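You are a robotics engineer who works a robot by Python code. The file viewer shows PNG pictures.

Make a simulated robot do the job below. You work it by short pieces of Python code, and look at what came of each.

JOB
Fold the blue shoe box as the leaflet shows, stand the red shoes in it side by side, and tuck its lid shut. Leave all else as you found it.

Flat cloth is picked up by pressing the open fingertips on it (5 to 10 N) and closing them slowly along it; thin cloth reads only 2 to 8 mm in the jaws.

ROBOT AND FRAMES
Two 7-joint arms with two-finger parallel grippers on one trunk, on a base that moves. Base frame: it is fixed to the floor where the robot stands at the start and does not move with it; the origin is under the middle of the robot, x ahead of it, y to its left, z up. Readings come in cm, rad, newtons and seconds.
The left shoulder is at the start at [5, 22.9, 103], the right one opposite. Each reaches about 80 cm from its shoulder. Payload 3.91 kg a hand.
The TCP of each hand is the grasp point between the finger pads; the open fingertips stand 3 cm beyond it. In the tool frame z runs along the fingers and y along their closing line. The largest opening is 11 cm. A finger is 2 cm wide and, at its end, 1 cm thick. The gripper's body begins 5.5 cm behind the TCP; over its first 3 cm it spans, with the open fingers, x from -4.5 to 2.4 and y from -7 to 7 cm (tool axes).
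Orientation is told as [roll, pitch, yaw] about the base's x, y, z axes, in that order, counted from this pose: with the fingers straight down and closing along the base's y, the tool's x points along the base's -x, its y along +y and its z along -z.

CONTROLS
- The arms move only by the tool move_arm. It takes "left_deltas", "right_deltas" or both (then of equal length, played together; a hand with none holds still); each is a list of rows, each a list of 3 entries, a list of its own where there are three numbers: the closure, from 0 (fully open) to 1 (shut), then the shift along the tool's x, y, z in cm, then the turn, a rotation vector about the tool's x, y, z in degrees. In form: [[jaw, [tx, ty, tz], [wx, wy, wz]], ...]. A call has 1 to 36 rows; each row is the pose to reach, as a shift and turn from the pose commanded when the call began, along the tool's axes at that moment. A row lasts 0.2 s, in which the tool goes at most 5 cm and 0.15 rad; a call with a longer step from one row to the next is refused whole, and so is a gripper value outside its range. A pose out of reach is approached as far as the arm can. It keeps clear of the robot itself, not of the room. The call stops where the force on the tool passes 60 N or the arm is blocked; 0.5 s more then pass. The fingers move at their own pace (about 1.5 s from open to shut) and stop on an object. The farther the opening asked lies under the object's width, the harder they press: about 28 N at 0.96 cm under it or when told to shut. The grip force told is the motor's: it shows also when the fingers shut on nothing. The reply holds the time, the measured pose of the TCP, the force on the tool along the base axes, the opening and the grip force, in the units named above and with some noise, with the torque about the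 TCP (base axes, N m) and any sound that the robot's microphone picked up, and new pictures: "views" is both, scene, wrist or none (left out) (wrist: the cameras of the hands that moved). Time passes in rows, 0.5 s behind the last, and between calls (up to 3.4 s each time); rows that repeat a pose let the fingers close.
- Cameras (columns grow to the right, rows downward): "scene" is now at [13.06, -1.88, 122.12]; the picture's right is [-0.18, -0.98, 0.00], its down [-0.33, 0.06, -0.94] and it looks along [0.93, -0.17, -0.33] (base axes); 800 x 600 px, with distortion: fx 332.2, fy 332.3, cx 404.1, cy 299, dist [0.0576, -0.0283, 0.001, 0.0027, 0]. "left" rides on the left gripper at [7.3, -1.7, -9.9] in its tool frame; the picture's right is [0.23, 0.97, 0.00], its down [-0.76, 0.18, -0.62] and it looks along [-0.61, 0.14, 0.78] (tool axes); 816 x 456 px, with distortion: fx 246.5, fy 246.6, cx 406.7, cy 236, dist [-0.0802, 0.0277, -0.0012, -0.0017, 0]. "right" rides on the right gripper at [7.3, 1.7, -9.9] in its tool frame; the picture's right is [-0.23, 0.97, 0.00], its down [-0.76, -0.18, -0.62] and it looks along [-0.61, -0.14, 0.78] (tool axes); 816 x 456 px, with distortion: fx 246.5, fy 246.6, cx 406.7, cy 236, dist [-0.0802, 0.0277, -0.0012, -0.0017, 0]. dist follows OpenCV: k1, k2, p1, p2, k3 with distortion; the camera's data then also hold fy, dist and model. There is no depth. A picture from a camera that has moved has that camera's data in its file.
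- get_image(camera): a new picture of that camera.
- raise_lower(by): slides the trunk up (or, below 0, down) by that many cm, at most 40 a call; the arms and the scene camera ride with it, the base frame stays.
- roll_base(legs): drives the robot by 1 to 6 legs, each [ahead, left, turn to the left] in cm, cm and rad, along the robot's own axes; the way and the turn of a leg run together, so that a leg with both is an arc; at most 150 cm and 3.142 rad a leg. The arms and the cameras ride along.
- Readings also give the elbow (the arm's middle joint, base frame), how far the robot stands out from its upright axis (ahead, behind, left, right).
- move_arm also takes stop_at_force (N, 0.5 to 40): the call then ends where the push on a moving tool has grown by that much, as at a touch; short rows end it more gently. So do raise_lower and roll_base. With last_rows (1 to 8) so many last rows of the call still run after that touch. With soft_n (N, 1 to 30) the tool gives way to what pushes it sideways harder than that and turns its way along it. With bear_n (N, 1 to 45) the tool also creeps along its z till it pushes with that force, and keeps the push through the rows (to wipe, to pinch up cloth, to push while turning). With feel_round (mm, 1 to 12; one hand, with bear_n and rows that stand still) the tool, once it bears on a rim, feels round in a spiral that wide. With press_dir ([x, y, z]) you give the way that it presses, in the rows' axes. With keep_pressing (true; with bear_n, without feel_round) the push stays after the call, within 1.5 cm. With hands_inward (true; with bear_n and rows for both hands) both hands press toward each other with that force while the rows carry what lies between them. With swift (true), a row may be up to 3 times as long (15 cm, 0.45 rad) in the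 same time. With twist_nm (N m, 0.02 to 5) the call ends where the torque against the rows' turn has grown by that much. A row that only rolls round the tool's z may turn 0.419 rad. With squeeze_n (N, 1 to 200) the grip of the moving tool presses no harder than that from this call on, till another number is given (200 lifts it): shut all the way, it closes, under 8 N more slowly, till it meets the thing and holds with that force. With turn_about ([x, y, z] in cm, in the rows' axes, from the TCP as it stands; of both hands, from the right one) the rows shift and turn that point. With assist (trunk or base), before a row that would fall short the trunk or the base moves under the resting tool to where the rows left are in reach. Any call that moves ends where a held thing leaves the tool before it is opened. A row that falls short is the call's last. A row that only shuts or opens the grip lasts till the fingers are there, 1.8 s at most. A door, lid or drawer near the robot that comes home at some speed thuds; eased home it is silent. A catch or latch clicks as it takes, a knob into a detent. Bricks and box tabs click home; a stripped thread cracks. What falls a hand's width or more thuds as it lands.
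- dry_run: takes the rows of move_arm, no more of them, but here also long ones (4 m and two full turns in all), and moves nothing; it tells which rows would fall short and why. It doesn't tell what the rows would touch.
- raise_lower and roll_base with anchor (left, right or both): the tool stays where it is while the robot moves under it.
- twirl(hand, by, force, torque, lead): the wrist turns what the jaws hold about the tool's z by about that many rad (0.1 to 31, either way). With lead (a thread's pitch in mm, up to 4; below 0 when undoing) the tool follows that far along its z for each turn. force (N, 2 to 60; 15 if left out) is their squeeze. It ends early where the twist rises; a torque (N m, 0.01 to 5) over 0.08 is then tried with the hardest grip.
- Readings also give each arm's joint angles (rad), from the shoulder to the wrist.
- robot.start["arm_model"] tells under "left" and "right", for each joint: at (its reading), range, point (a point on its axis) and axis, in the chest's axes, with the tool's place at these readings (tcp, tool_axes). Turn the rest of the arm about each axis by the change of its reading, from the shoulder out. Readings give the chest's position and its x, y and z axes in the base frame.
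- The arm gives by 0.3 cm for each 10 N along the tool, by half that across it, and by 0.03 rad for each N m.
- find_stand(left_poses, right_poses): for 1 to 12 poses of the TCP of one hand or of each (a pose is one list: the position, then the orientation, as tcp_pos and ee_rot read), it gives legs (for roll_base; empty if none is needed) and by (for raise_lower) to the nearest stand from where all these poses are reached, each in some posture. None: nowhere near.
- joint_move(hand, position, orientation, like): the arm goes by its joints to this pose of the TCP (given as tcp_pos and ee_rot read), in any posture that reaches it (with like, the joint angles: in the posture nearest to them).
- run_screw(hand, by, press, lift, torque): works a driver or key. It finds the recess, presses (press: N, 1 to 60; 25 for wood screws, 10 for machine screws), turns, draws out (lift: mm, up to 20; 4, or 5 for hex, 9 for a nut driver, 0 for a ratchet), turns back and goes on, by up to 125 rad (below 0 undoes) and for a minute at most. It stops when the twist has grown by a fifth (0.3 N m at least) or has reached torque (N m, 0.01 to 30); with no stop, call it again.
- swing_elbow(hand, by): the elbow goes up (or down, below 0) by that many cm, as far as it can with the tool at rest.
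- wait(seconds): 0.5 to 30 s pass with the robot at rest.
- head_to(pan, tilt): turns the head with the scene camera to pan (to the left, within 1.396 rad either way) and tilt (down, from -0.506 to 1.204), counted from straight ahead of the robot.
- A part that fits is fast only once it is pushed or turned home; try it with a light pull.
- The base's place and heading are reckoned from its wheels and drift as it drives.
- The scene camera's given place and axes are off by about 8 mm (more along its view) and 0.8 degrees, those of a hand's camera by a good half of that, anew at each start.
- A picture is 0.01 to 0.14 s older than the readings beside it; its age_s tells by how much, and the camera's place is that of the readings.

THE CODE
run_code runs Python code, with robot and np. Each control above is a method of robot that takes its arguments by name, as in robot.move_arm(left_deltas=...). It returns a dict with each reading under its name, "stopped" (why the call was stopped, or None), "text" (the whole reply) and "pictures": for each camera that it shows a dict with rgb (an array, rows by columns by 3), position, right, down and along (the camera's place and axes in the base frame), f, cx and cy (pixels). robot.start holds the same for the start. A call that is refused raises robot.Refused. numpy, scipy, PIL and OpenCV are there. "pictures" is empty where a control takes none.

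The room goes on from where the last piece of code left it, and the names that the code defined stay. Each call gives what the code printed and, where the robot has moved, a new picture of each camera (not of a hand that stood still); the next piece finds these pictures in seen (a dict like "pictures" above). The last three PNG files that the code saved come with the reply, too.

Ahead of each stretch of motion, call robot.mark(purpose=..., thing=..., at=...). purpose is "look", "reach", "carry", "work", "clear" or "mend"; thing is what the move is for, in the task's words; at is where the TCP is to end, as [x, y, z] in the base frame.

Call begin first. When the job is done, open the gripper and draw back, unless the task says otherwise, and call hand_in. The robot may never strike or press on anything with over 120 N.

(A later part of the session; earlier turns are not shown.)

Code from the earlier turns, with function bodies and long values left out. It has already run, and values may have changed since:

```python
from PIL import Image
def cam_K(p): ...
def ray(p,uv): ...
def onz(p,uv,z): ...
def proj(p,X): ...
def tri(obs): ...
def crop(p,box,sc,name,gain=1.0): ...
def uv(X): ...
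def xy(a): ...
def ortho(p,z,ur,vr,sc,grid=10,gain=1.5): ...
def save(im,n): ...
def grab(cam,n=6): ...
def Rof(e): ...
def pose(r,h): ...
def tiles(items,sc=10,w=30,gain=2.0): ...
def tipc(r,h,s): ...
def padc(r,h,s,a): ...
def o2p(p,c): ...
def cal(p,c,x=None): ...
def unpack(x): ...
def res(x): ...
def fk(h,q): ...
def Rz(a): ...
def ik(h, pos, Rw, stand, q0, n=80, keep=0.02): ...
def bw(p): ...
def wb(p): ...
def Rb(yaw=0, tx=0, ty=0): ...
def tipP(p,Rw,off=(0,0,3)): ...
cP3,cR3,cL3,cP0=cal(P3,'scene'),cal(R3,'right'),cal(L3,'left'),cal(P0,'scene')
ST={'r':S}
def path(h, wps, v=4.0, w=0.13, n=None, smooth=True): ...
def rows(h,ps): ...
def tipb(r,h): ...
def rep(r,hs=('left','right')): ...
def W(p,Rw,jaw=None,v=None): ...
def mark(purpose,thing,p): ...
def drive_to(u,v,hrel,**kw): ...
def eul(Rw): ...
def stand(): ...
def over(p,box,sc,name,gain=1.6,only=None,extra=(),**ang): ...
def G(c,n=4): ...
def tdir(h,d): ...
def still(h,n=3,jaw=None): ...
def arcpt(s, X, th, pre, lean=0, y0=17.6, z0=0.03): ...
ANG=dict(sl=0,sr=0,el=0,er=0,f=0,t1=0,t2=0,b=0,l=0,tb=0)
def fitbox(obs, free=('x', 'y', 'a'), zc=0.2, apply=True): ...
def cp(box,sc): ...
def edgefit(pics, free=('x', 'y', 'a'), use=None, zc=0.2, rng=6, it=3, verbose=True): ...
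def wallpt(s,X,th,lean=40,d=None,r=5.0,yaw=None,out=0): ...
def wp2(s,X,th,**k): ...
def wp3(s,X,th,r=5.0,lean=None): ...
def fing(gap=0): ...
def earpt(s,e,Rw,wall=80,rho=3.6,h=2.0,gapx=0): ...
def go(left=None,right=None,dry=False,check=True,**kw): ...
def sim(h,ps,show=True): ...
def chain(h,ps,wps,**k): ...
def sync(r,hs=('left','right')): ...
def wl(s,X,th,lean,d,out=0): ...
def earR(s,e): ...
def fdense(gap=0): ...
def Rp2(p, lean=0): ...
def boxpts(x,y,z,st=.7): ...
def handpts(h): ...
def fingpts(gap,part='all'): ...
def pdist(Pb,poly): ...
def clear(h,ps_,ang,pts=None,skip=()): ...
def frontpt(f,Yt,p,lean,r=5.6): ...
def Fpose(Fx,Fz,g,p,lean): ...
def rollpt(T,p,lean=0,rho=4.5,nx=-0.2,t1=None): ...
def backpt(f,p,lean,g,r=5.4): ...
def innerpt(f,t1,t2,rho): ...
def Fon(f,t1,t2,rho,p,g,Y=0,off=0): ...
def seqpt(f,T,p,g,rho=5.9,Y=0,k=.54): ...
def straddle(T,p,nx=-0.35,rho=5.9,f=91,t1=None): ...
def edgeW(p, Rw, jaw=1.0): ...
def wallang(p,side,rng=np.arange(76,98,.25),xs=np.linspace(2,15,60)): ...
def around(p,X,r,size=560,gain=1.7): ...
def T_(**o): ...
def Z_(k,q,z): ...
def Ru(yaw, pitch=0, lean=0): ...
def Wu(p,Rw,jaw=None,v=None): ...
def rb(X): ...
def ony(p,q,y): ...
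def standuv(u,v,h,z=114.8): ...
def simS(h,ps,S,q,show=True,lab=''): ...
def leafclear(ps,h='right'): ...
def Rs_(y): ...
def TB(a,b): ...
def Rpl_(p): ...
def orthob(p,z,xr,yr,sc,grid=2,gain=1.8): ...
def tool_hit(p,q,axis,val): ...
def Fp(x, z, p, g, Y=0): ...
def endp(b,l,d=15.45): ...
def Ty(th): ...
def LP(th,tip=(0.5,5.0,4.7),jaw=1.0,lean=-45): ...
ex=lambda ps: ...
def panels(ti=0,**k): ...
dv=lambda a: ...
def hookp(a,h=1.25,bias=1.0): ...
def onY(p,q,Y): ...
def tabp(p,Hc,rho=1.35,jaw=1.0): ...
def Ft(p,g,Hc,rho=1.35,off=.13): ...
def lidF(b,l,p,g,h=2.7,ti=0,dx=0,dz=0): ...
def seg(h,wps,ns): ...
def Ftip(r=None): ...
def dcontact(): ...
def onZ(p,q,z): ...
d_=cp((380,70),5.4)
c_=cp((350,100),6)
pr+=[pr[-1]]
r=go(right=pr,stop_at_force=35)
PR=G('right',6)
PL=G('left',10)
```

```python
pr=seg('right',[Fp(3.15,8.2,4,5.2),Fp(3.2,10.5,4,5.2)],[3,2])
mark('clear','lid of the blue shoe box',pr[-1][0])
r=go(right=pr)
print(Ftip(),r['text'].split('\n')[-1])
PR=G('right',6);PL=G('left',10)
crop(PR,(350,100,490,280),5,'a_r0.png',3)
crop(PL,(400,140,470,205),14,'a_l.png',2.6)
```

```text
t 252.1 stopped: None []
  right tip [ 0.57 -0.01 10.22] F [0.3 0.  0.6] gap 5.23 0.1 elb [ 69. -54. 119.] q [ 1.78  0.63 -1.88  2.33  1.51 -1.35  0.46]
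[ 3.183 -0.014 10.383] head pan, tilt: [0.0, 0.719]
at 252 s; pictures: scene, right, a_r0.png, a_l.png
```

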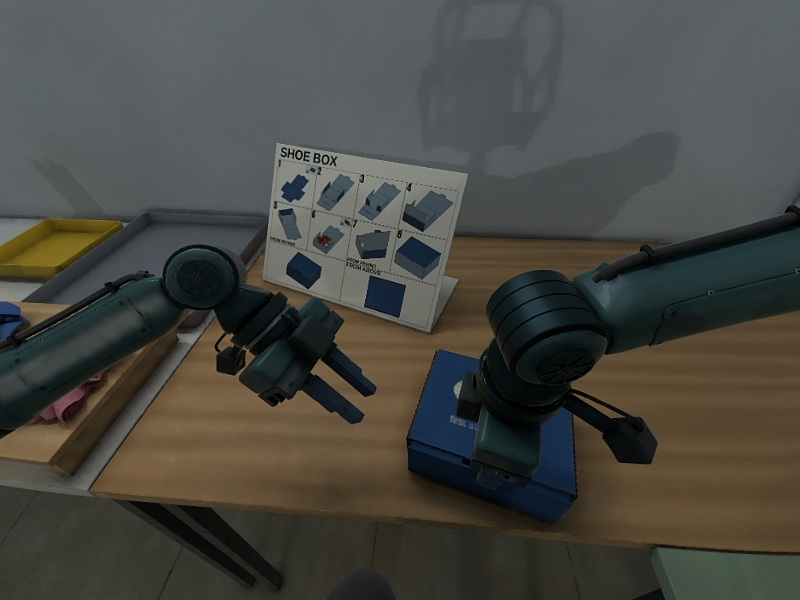

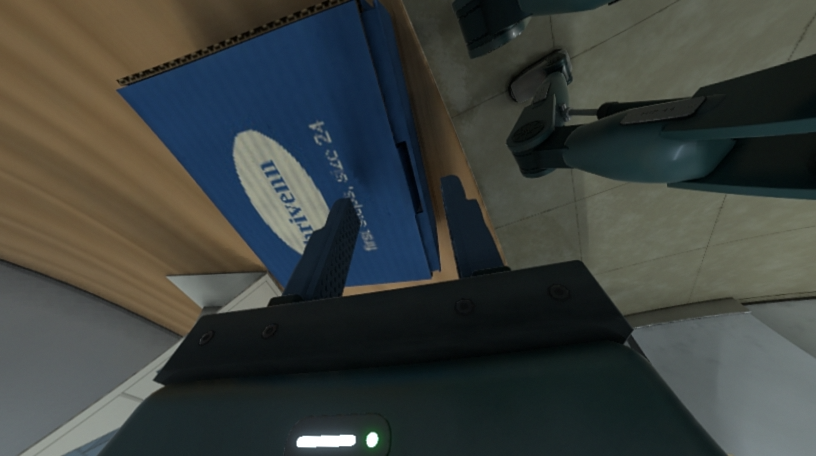

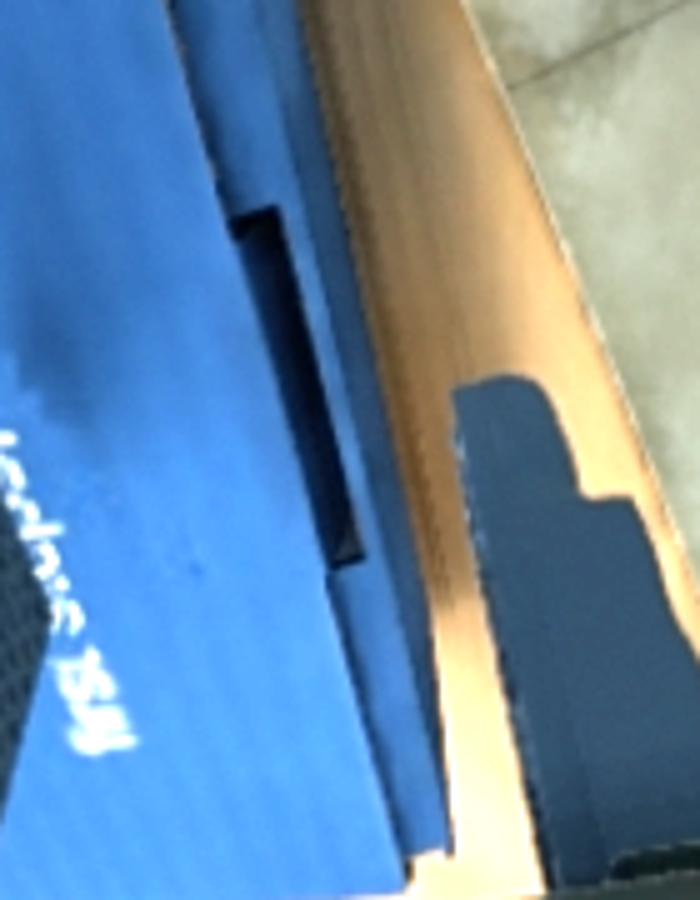

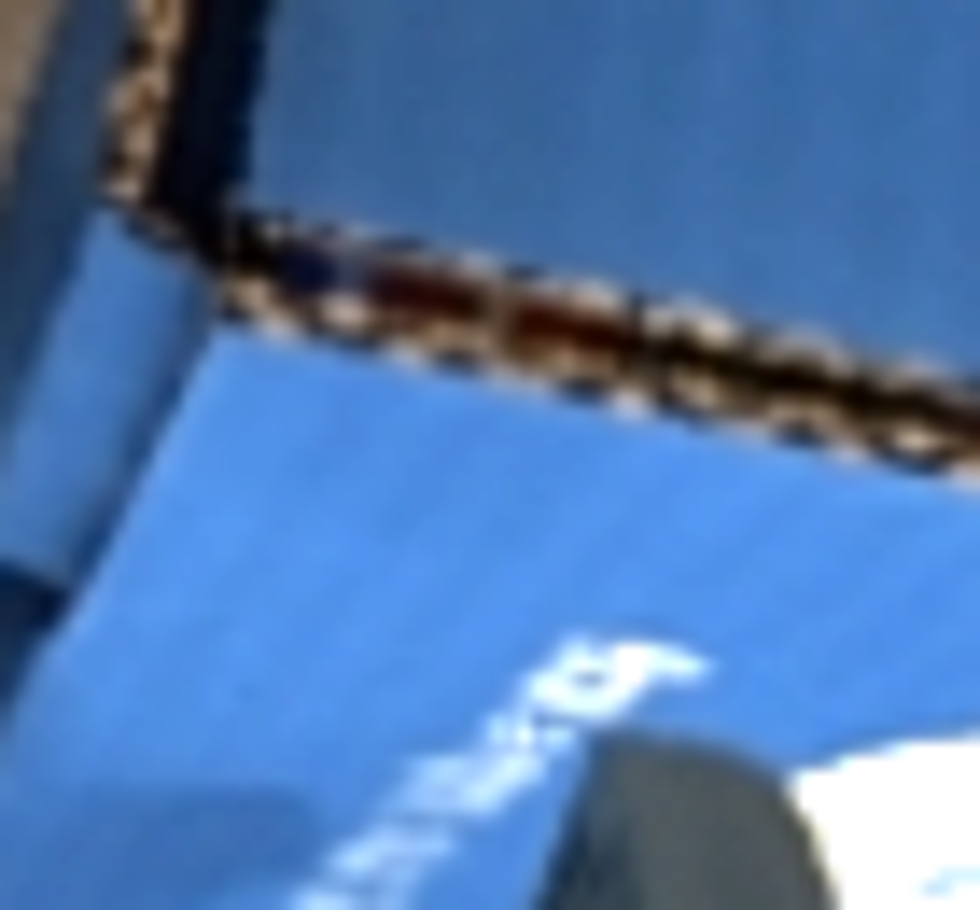

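```python
pr=path('right',[W((2,-3,16),Rp2(2,0),0.3),W((7,-19,23),Rb(100),0.0)],v=4)
pl=path('left',[W((-0.5,21,18),Rb(-90,-35,0),0.0)],n=len(pr))
sim('left',pl[-1:]);sim('right',pr[-1:])
mark('clear','blue shoe box',pr[-1][0])
r=go(left=pl,right=pr)
PL1=G('left',8);PS1=G('scene',8);PR1=G('right',8)
r=robot.wait(seconds=6);ST['r']=r;print([l for l in r['text'].split('\n') if 'heard' in l or 'gap' in l])
PL=G('left',8);PS=G('scene',8);PR=G('right',8)
ANG.update(b=90,l=88.5,tb=78,f=88)
edgefit([PS],use={'lid':[(1,2),(3,0),(0,1)],'front':[(0,1)]},free=('x','y','a'),rng=6)
print('walls',wallang(PR,-1,xs=np.linspace(2,15,50)))
crop(PS,(380,320,620,540),4.5,'a_s.png',2.2)
cl=proj(PL,bw([8,5,5]))[0].astype(int);b_=(cl[0]-110,cl[1]-70,cl[0]+110,cl[1]+70)
save(np.vstack([np.array(Image.fromarray(np.clip(p['rgb']*2.3,0,255).astype(np.uint8)).crop(b_).resize((990,630),Image.BICUBIC)) for p in(PL1,PL)]),'a_l.png')
```

```text
[-0.5 21.  18. ] [ 1.08  0.8  -0.92  1.99  1.82 -1.54 -0.79] 0.0 [ 57.  28. 105.]
[  7. -19.  23.] [ 2.13  1.4  -1.76  2.29  1.88 -1.78 -0.48] 0.001 [ 51. -70. 118.]
t 254.1 stopped: None []
  left tip [-0.54 20.91 17.98] F [ 0.1 -0.   0.3] gap 11.0 0.0 elb [ 57.  28. 105.] q [ 1.08  0.8  -0.92  1.99  1.82 -1.54 -0.79]
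  right tip [  7.3  -19.02  22.93] F [0.6 0.8 1. ] gap 11.0 0.0 elb [ 51. -70. 117.] q [ 2.04  1.41 -1.66  2.28  1.88 -1.8  -0.49]
['left_finger_gap: 11.0', 'right_finger_gap: 11.0']
n 68 rms 0.66 uv [ 66.03 -25.54  79.87] rel -14.55 {'sl': 87.0, 'sr': 85.0, 'el': 90.0, 'er': 90.0, 'f': 88.0, 't1': 90.0, 't2': 89.0, 'b': 90.0, 'l': 88.5, 'tb': 78.0}
walls 84.8
at 260 s; pictures: scene, right, left, a_s.png, a_l.png
```

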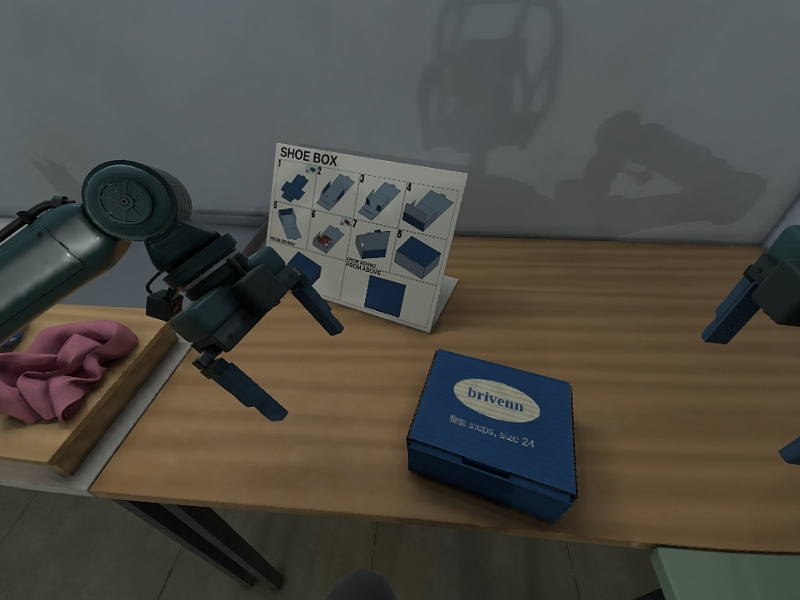

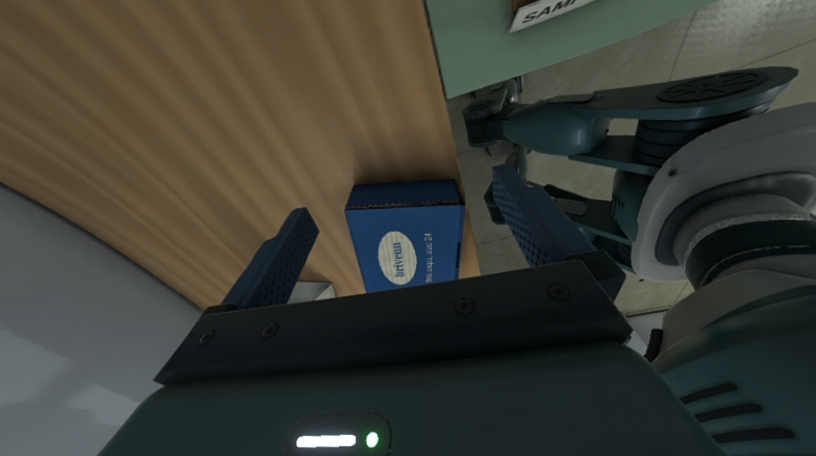

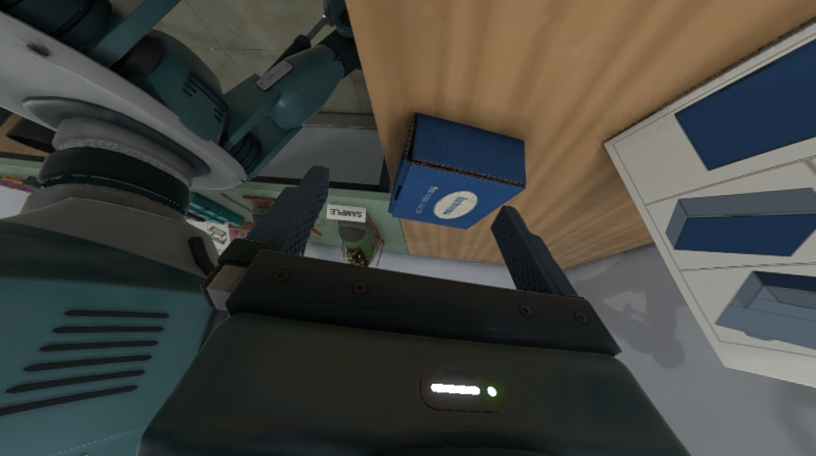

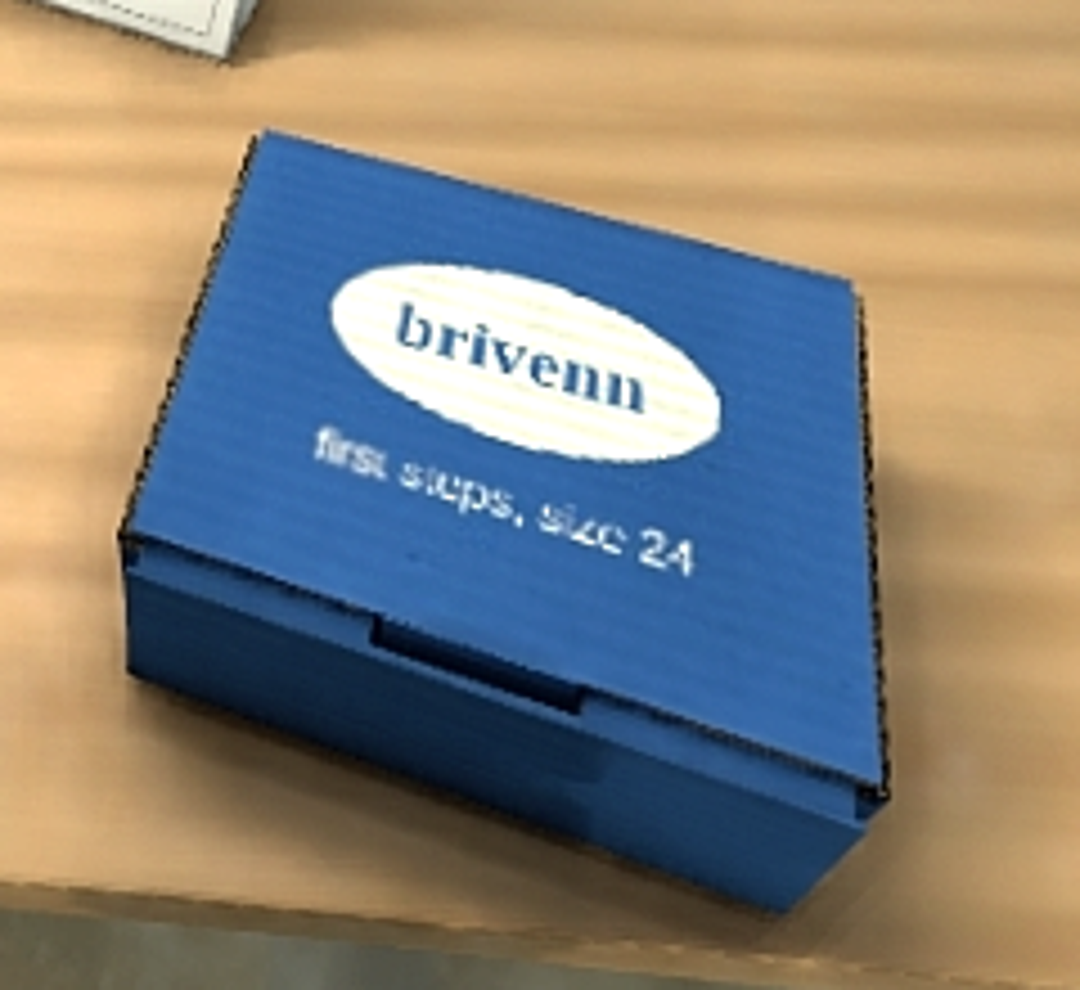

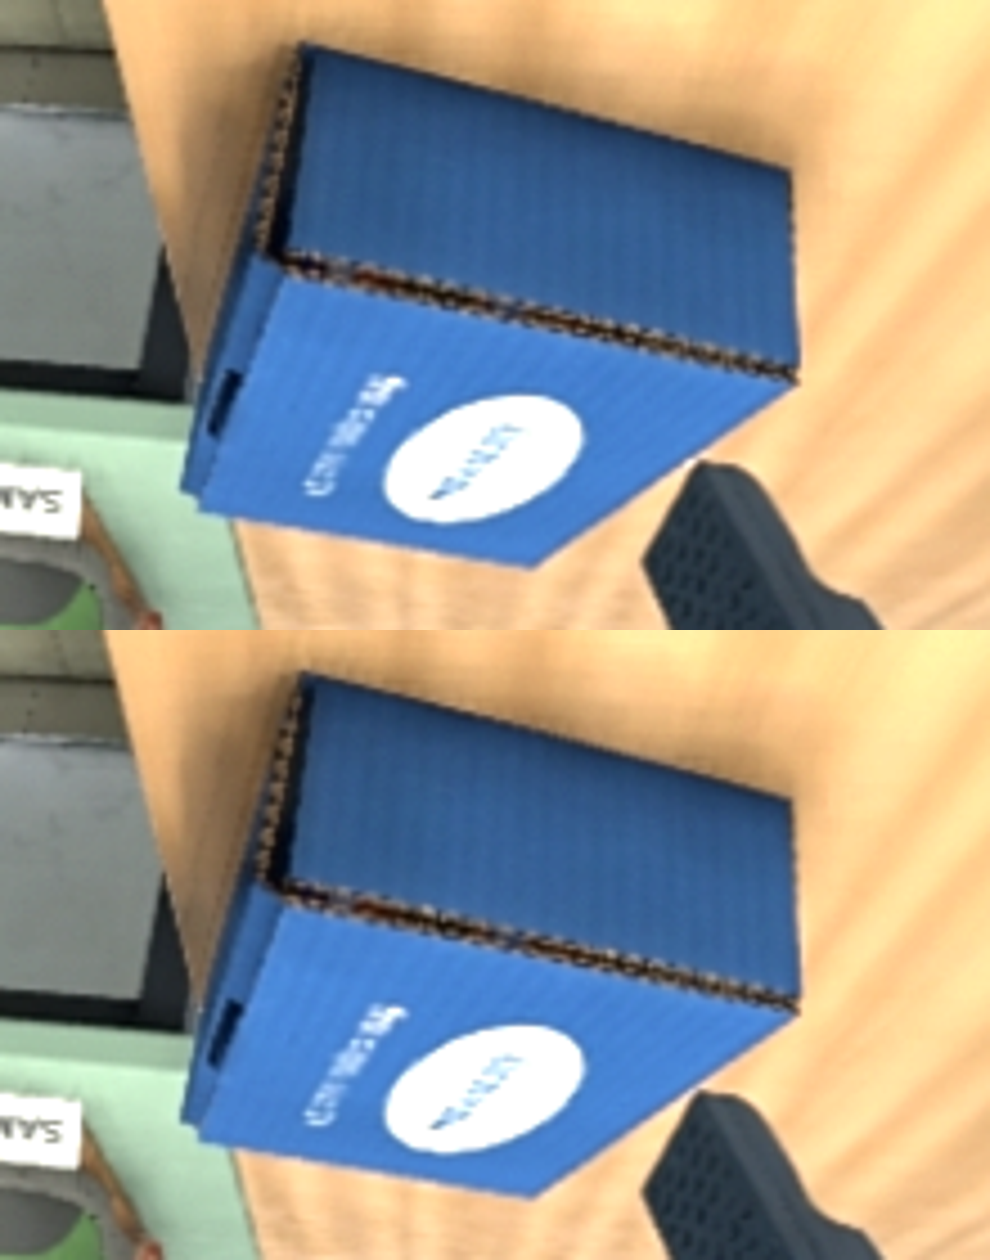

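```python
print('leaflet corner now',uv(onz(PS,(431,333),79.9)[0]).round(1),'at start',uv(onz(cP3,(529/1.4,379/1.4),79.9)[0]).round(1))
a=ortho(cP3,82,(36,64),(-60,-42),18,grid=5);b=ortho(PR,82,(36,64),(-60,-42),18,grid=5);c=ortho(PL,82,(36,64),(-60,-42),18,grid=5)
save(np.hstack([a,b,c]),'a_s.png')
```

```text
leaflet corner now [ 94.3 -19.4  79.9] at start [ 94.7 -19.6  79.9]
at 260 s; pictures: a_s.png
```

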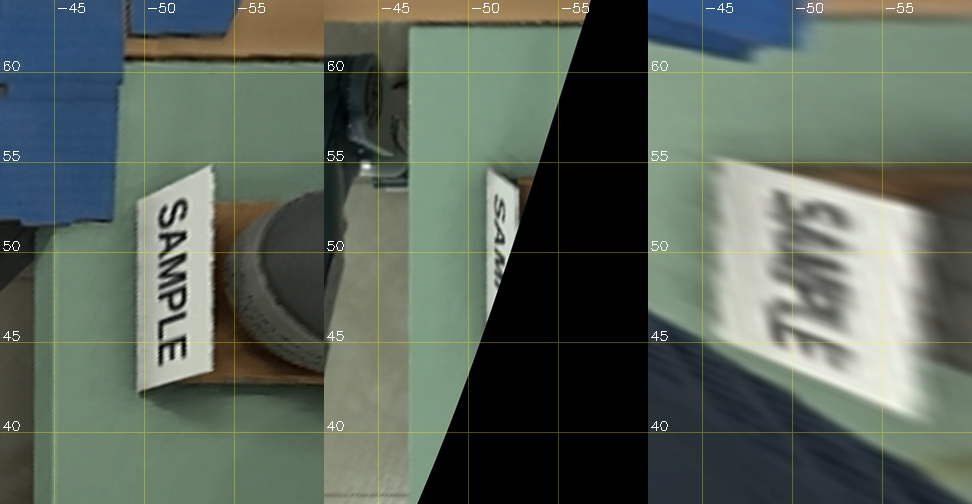

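Request:
hand_in()

```text
Handed in.
```

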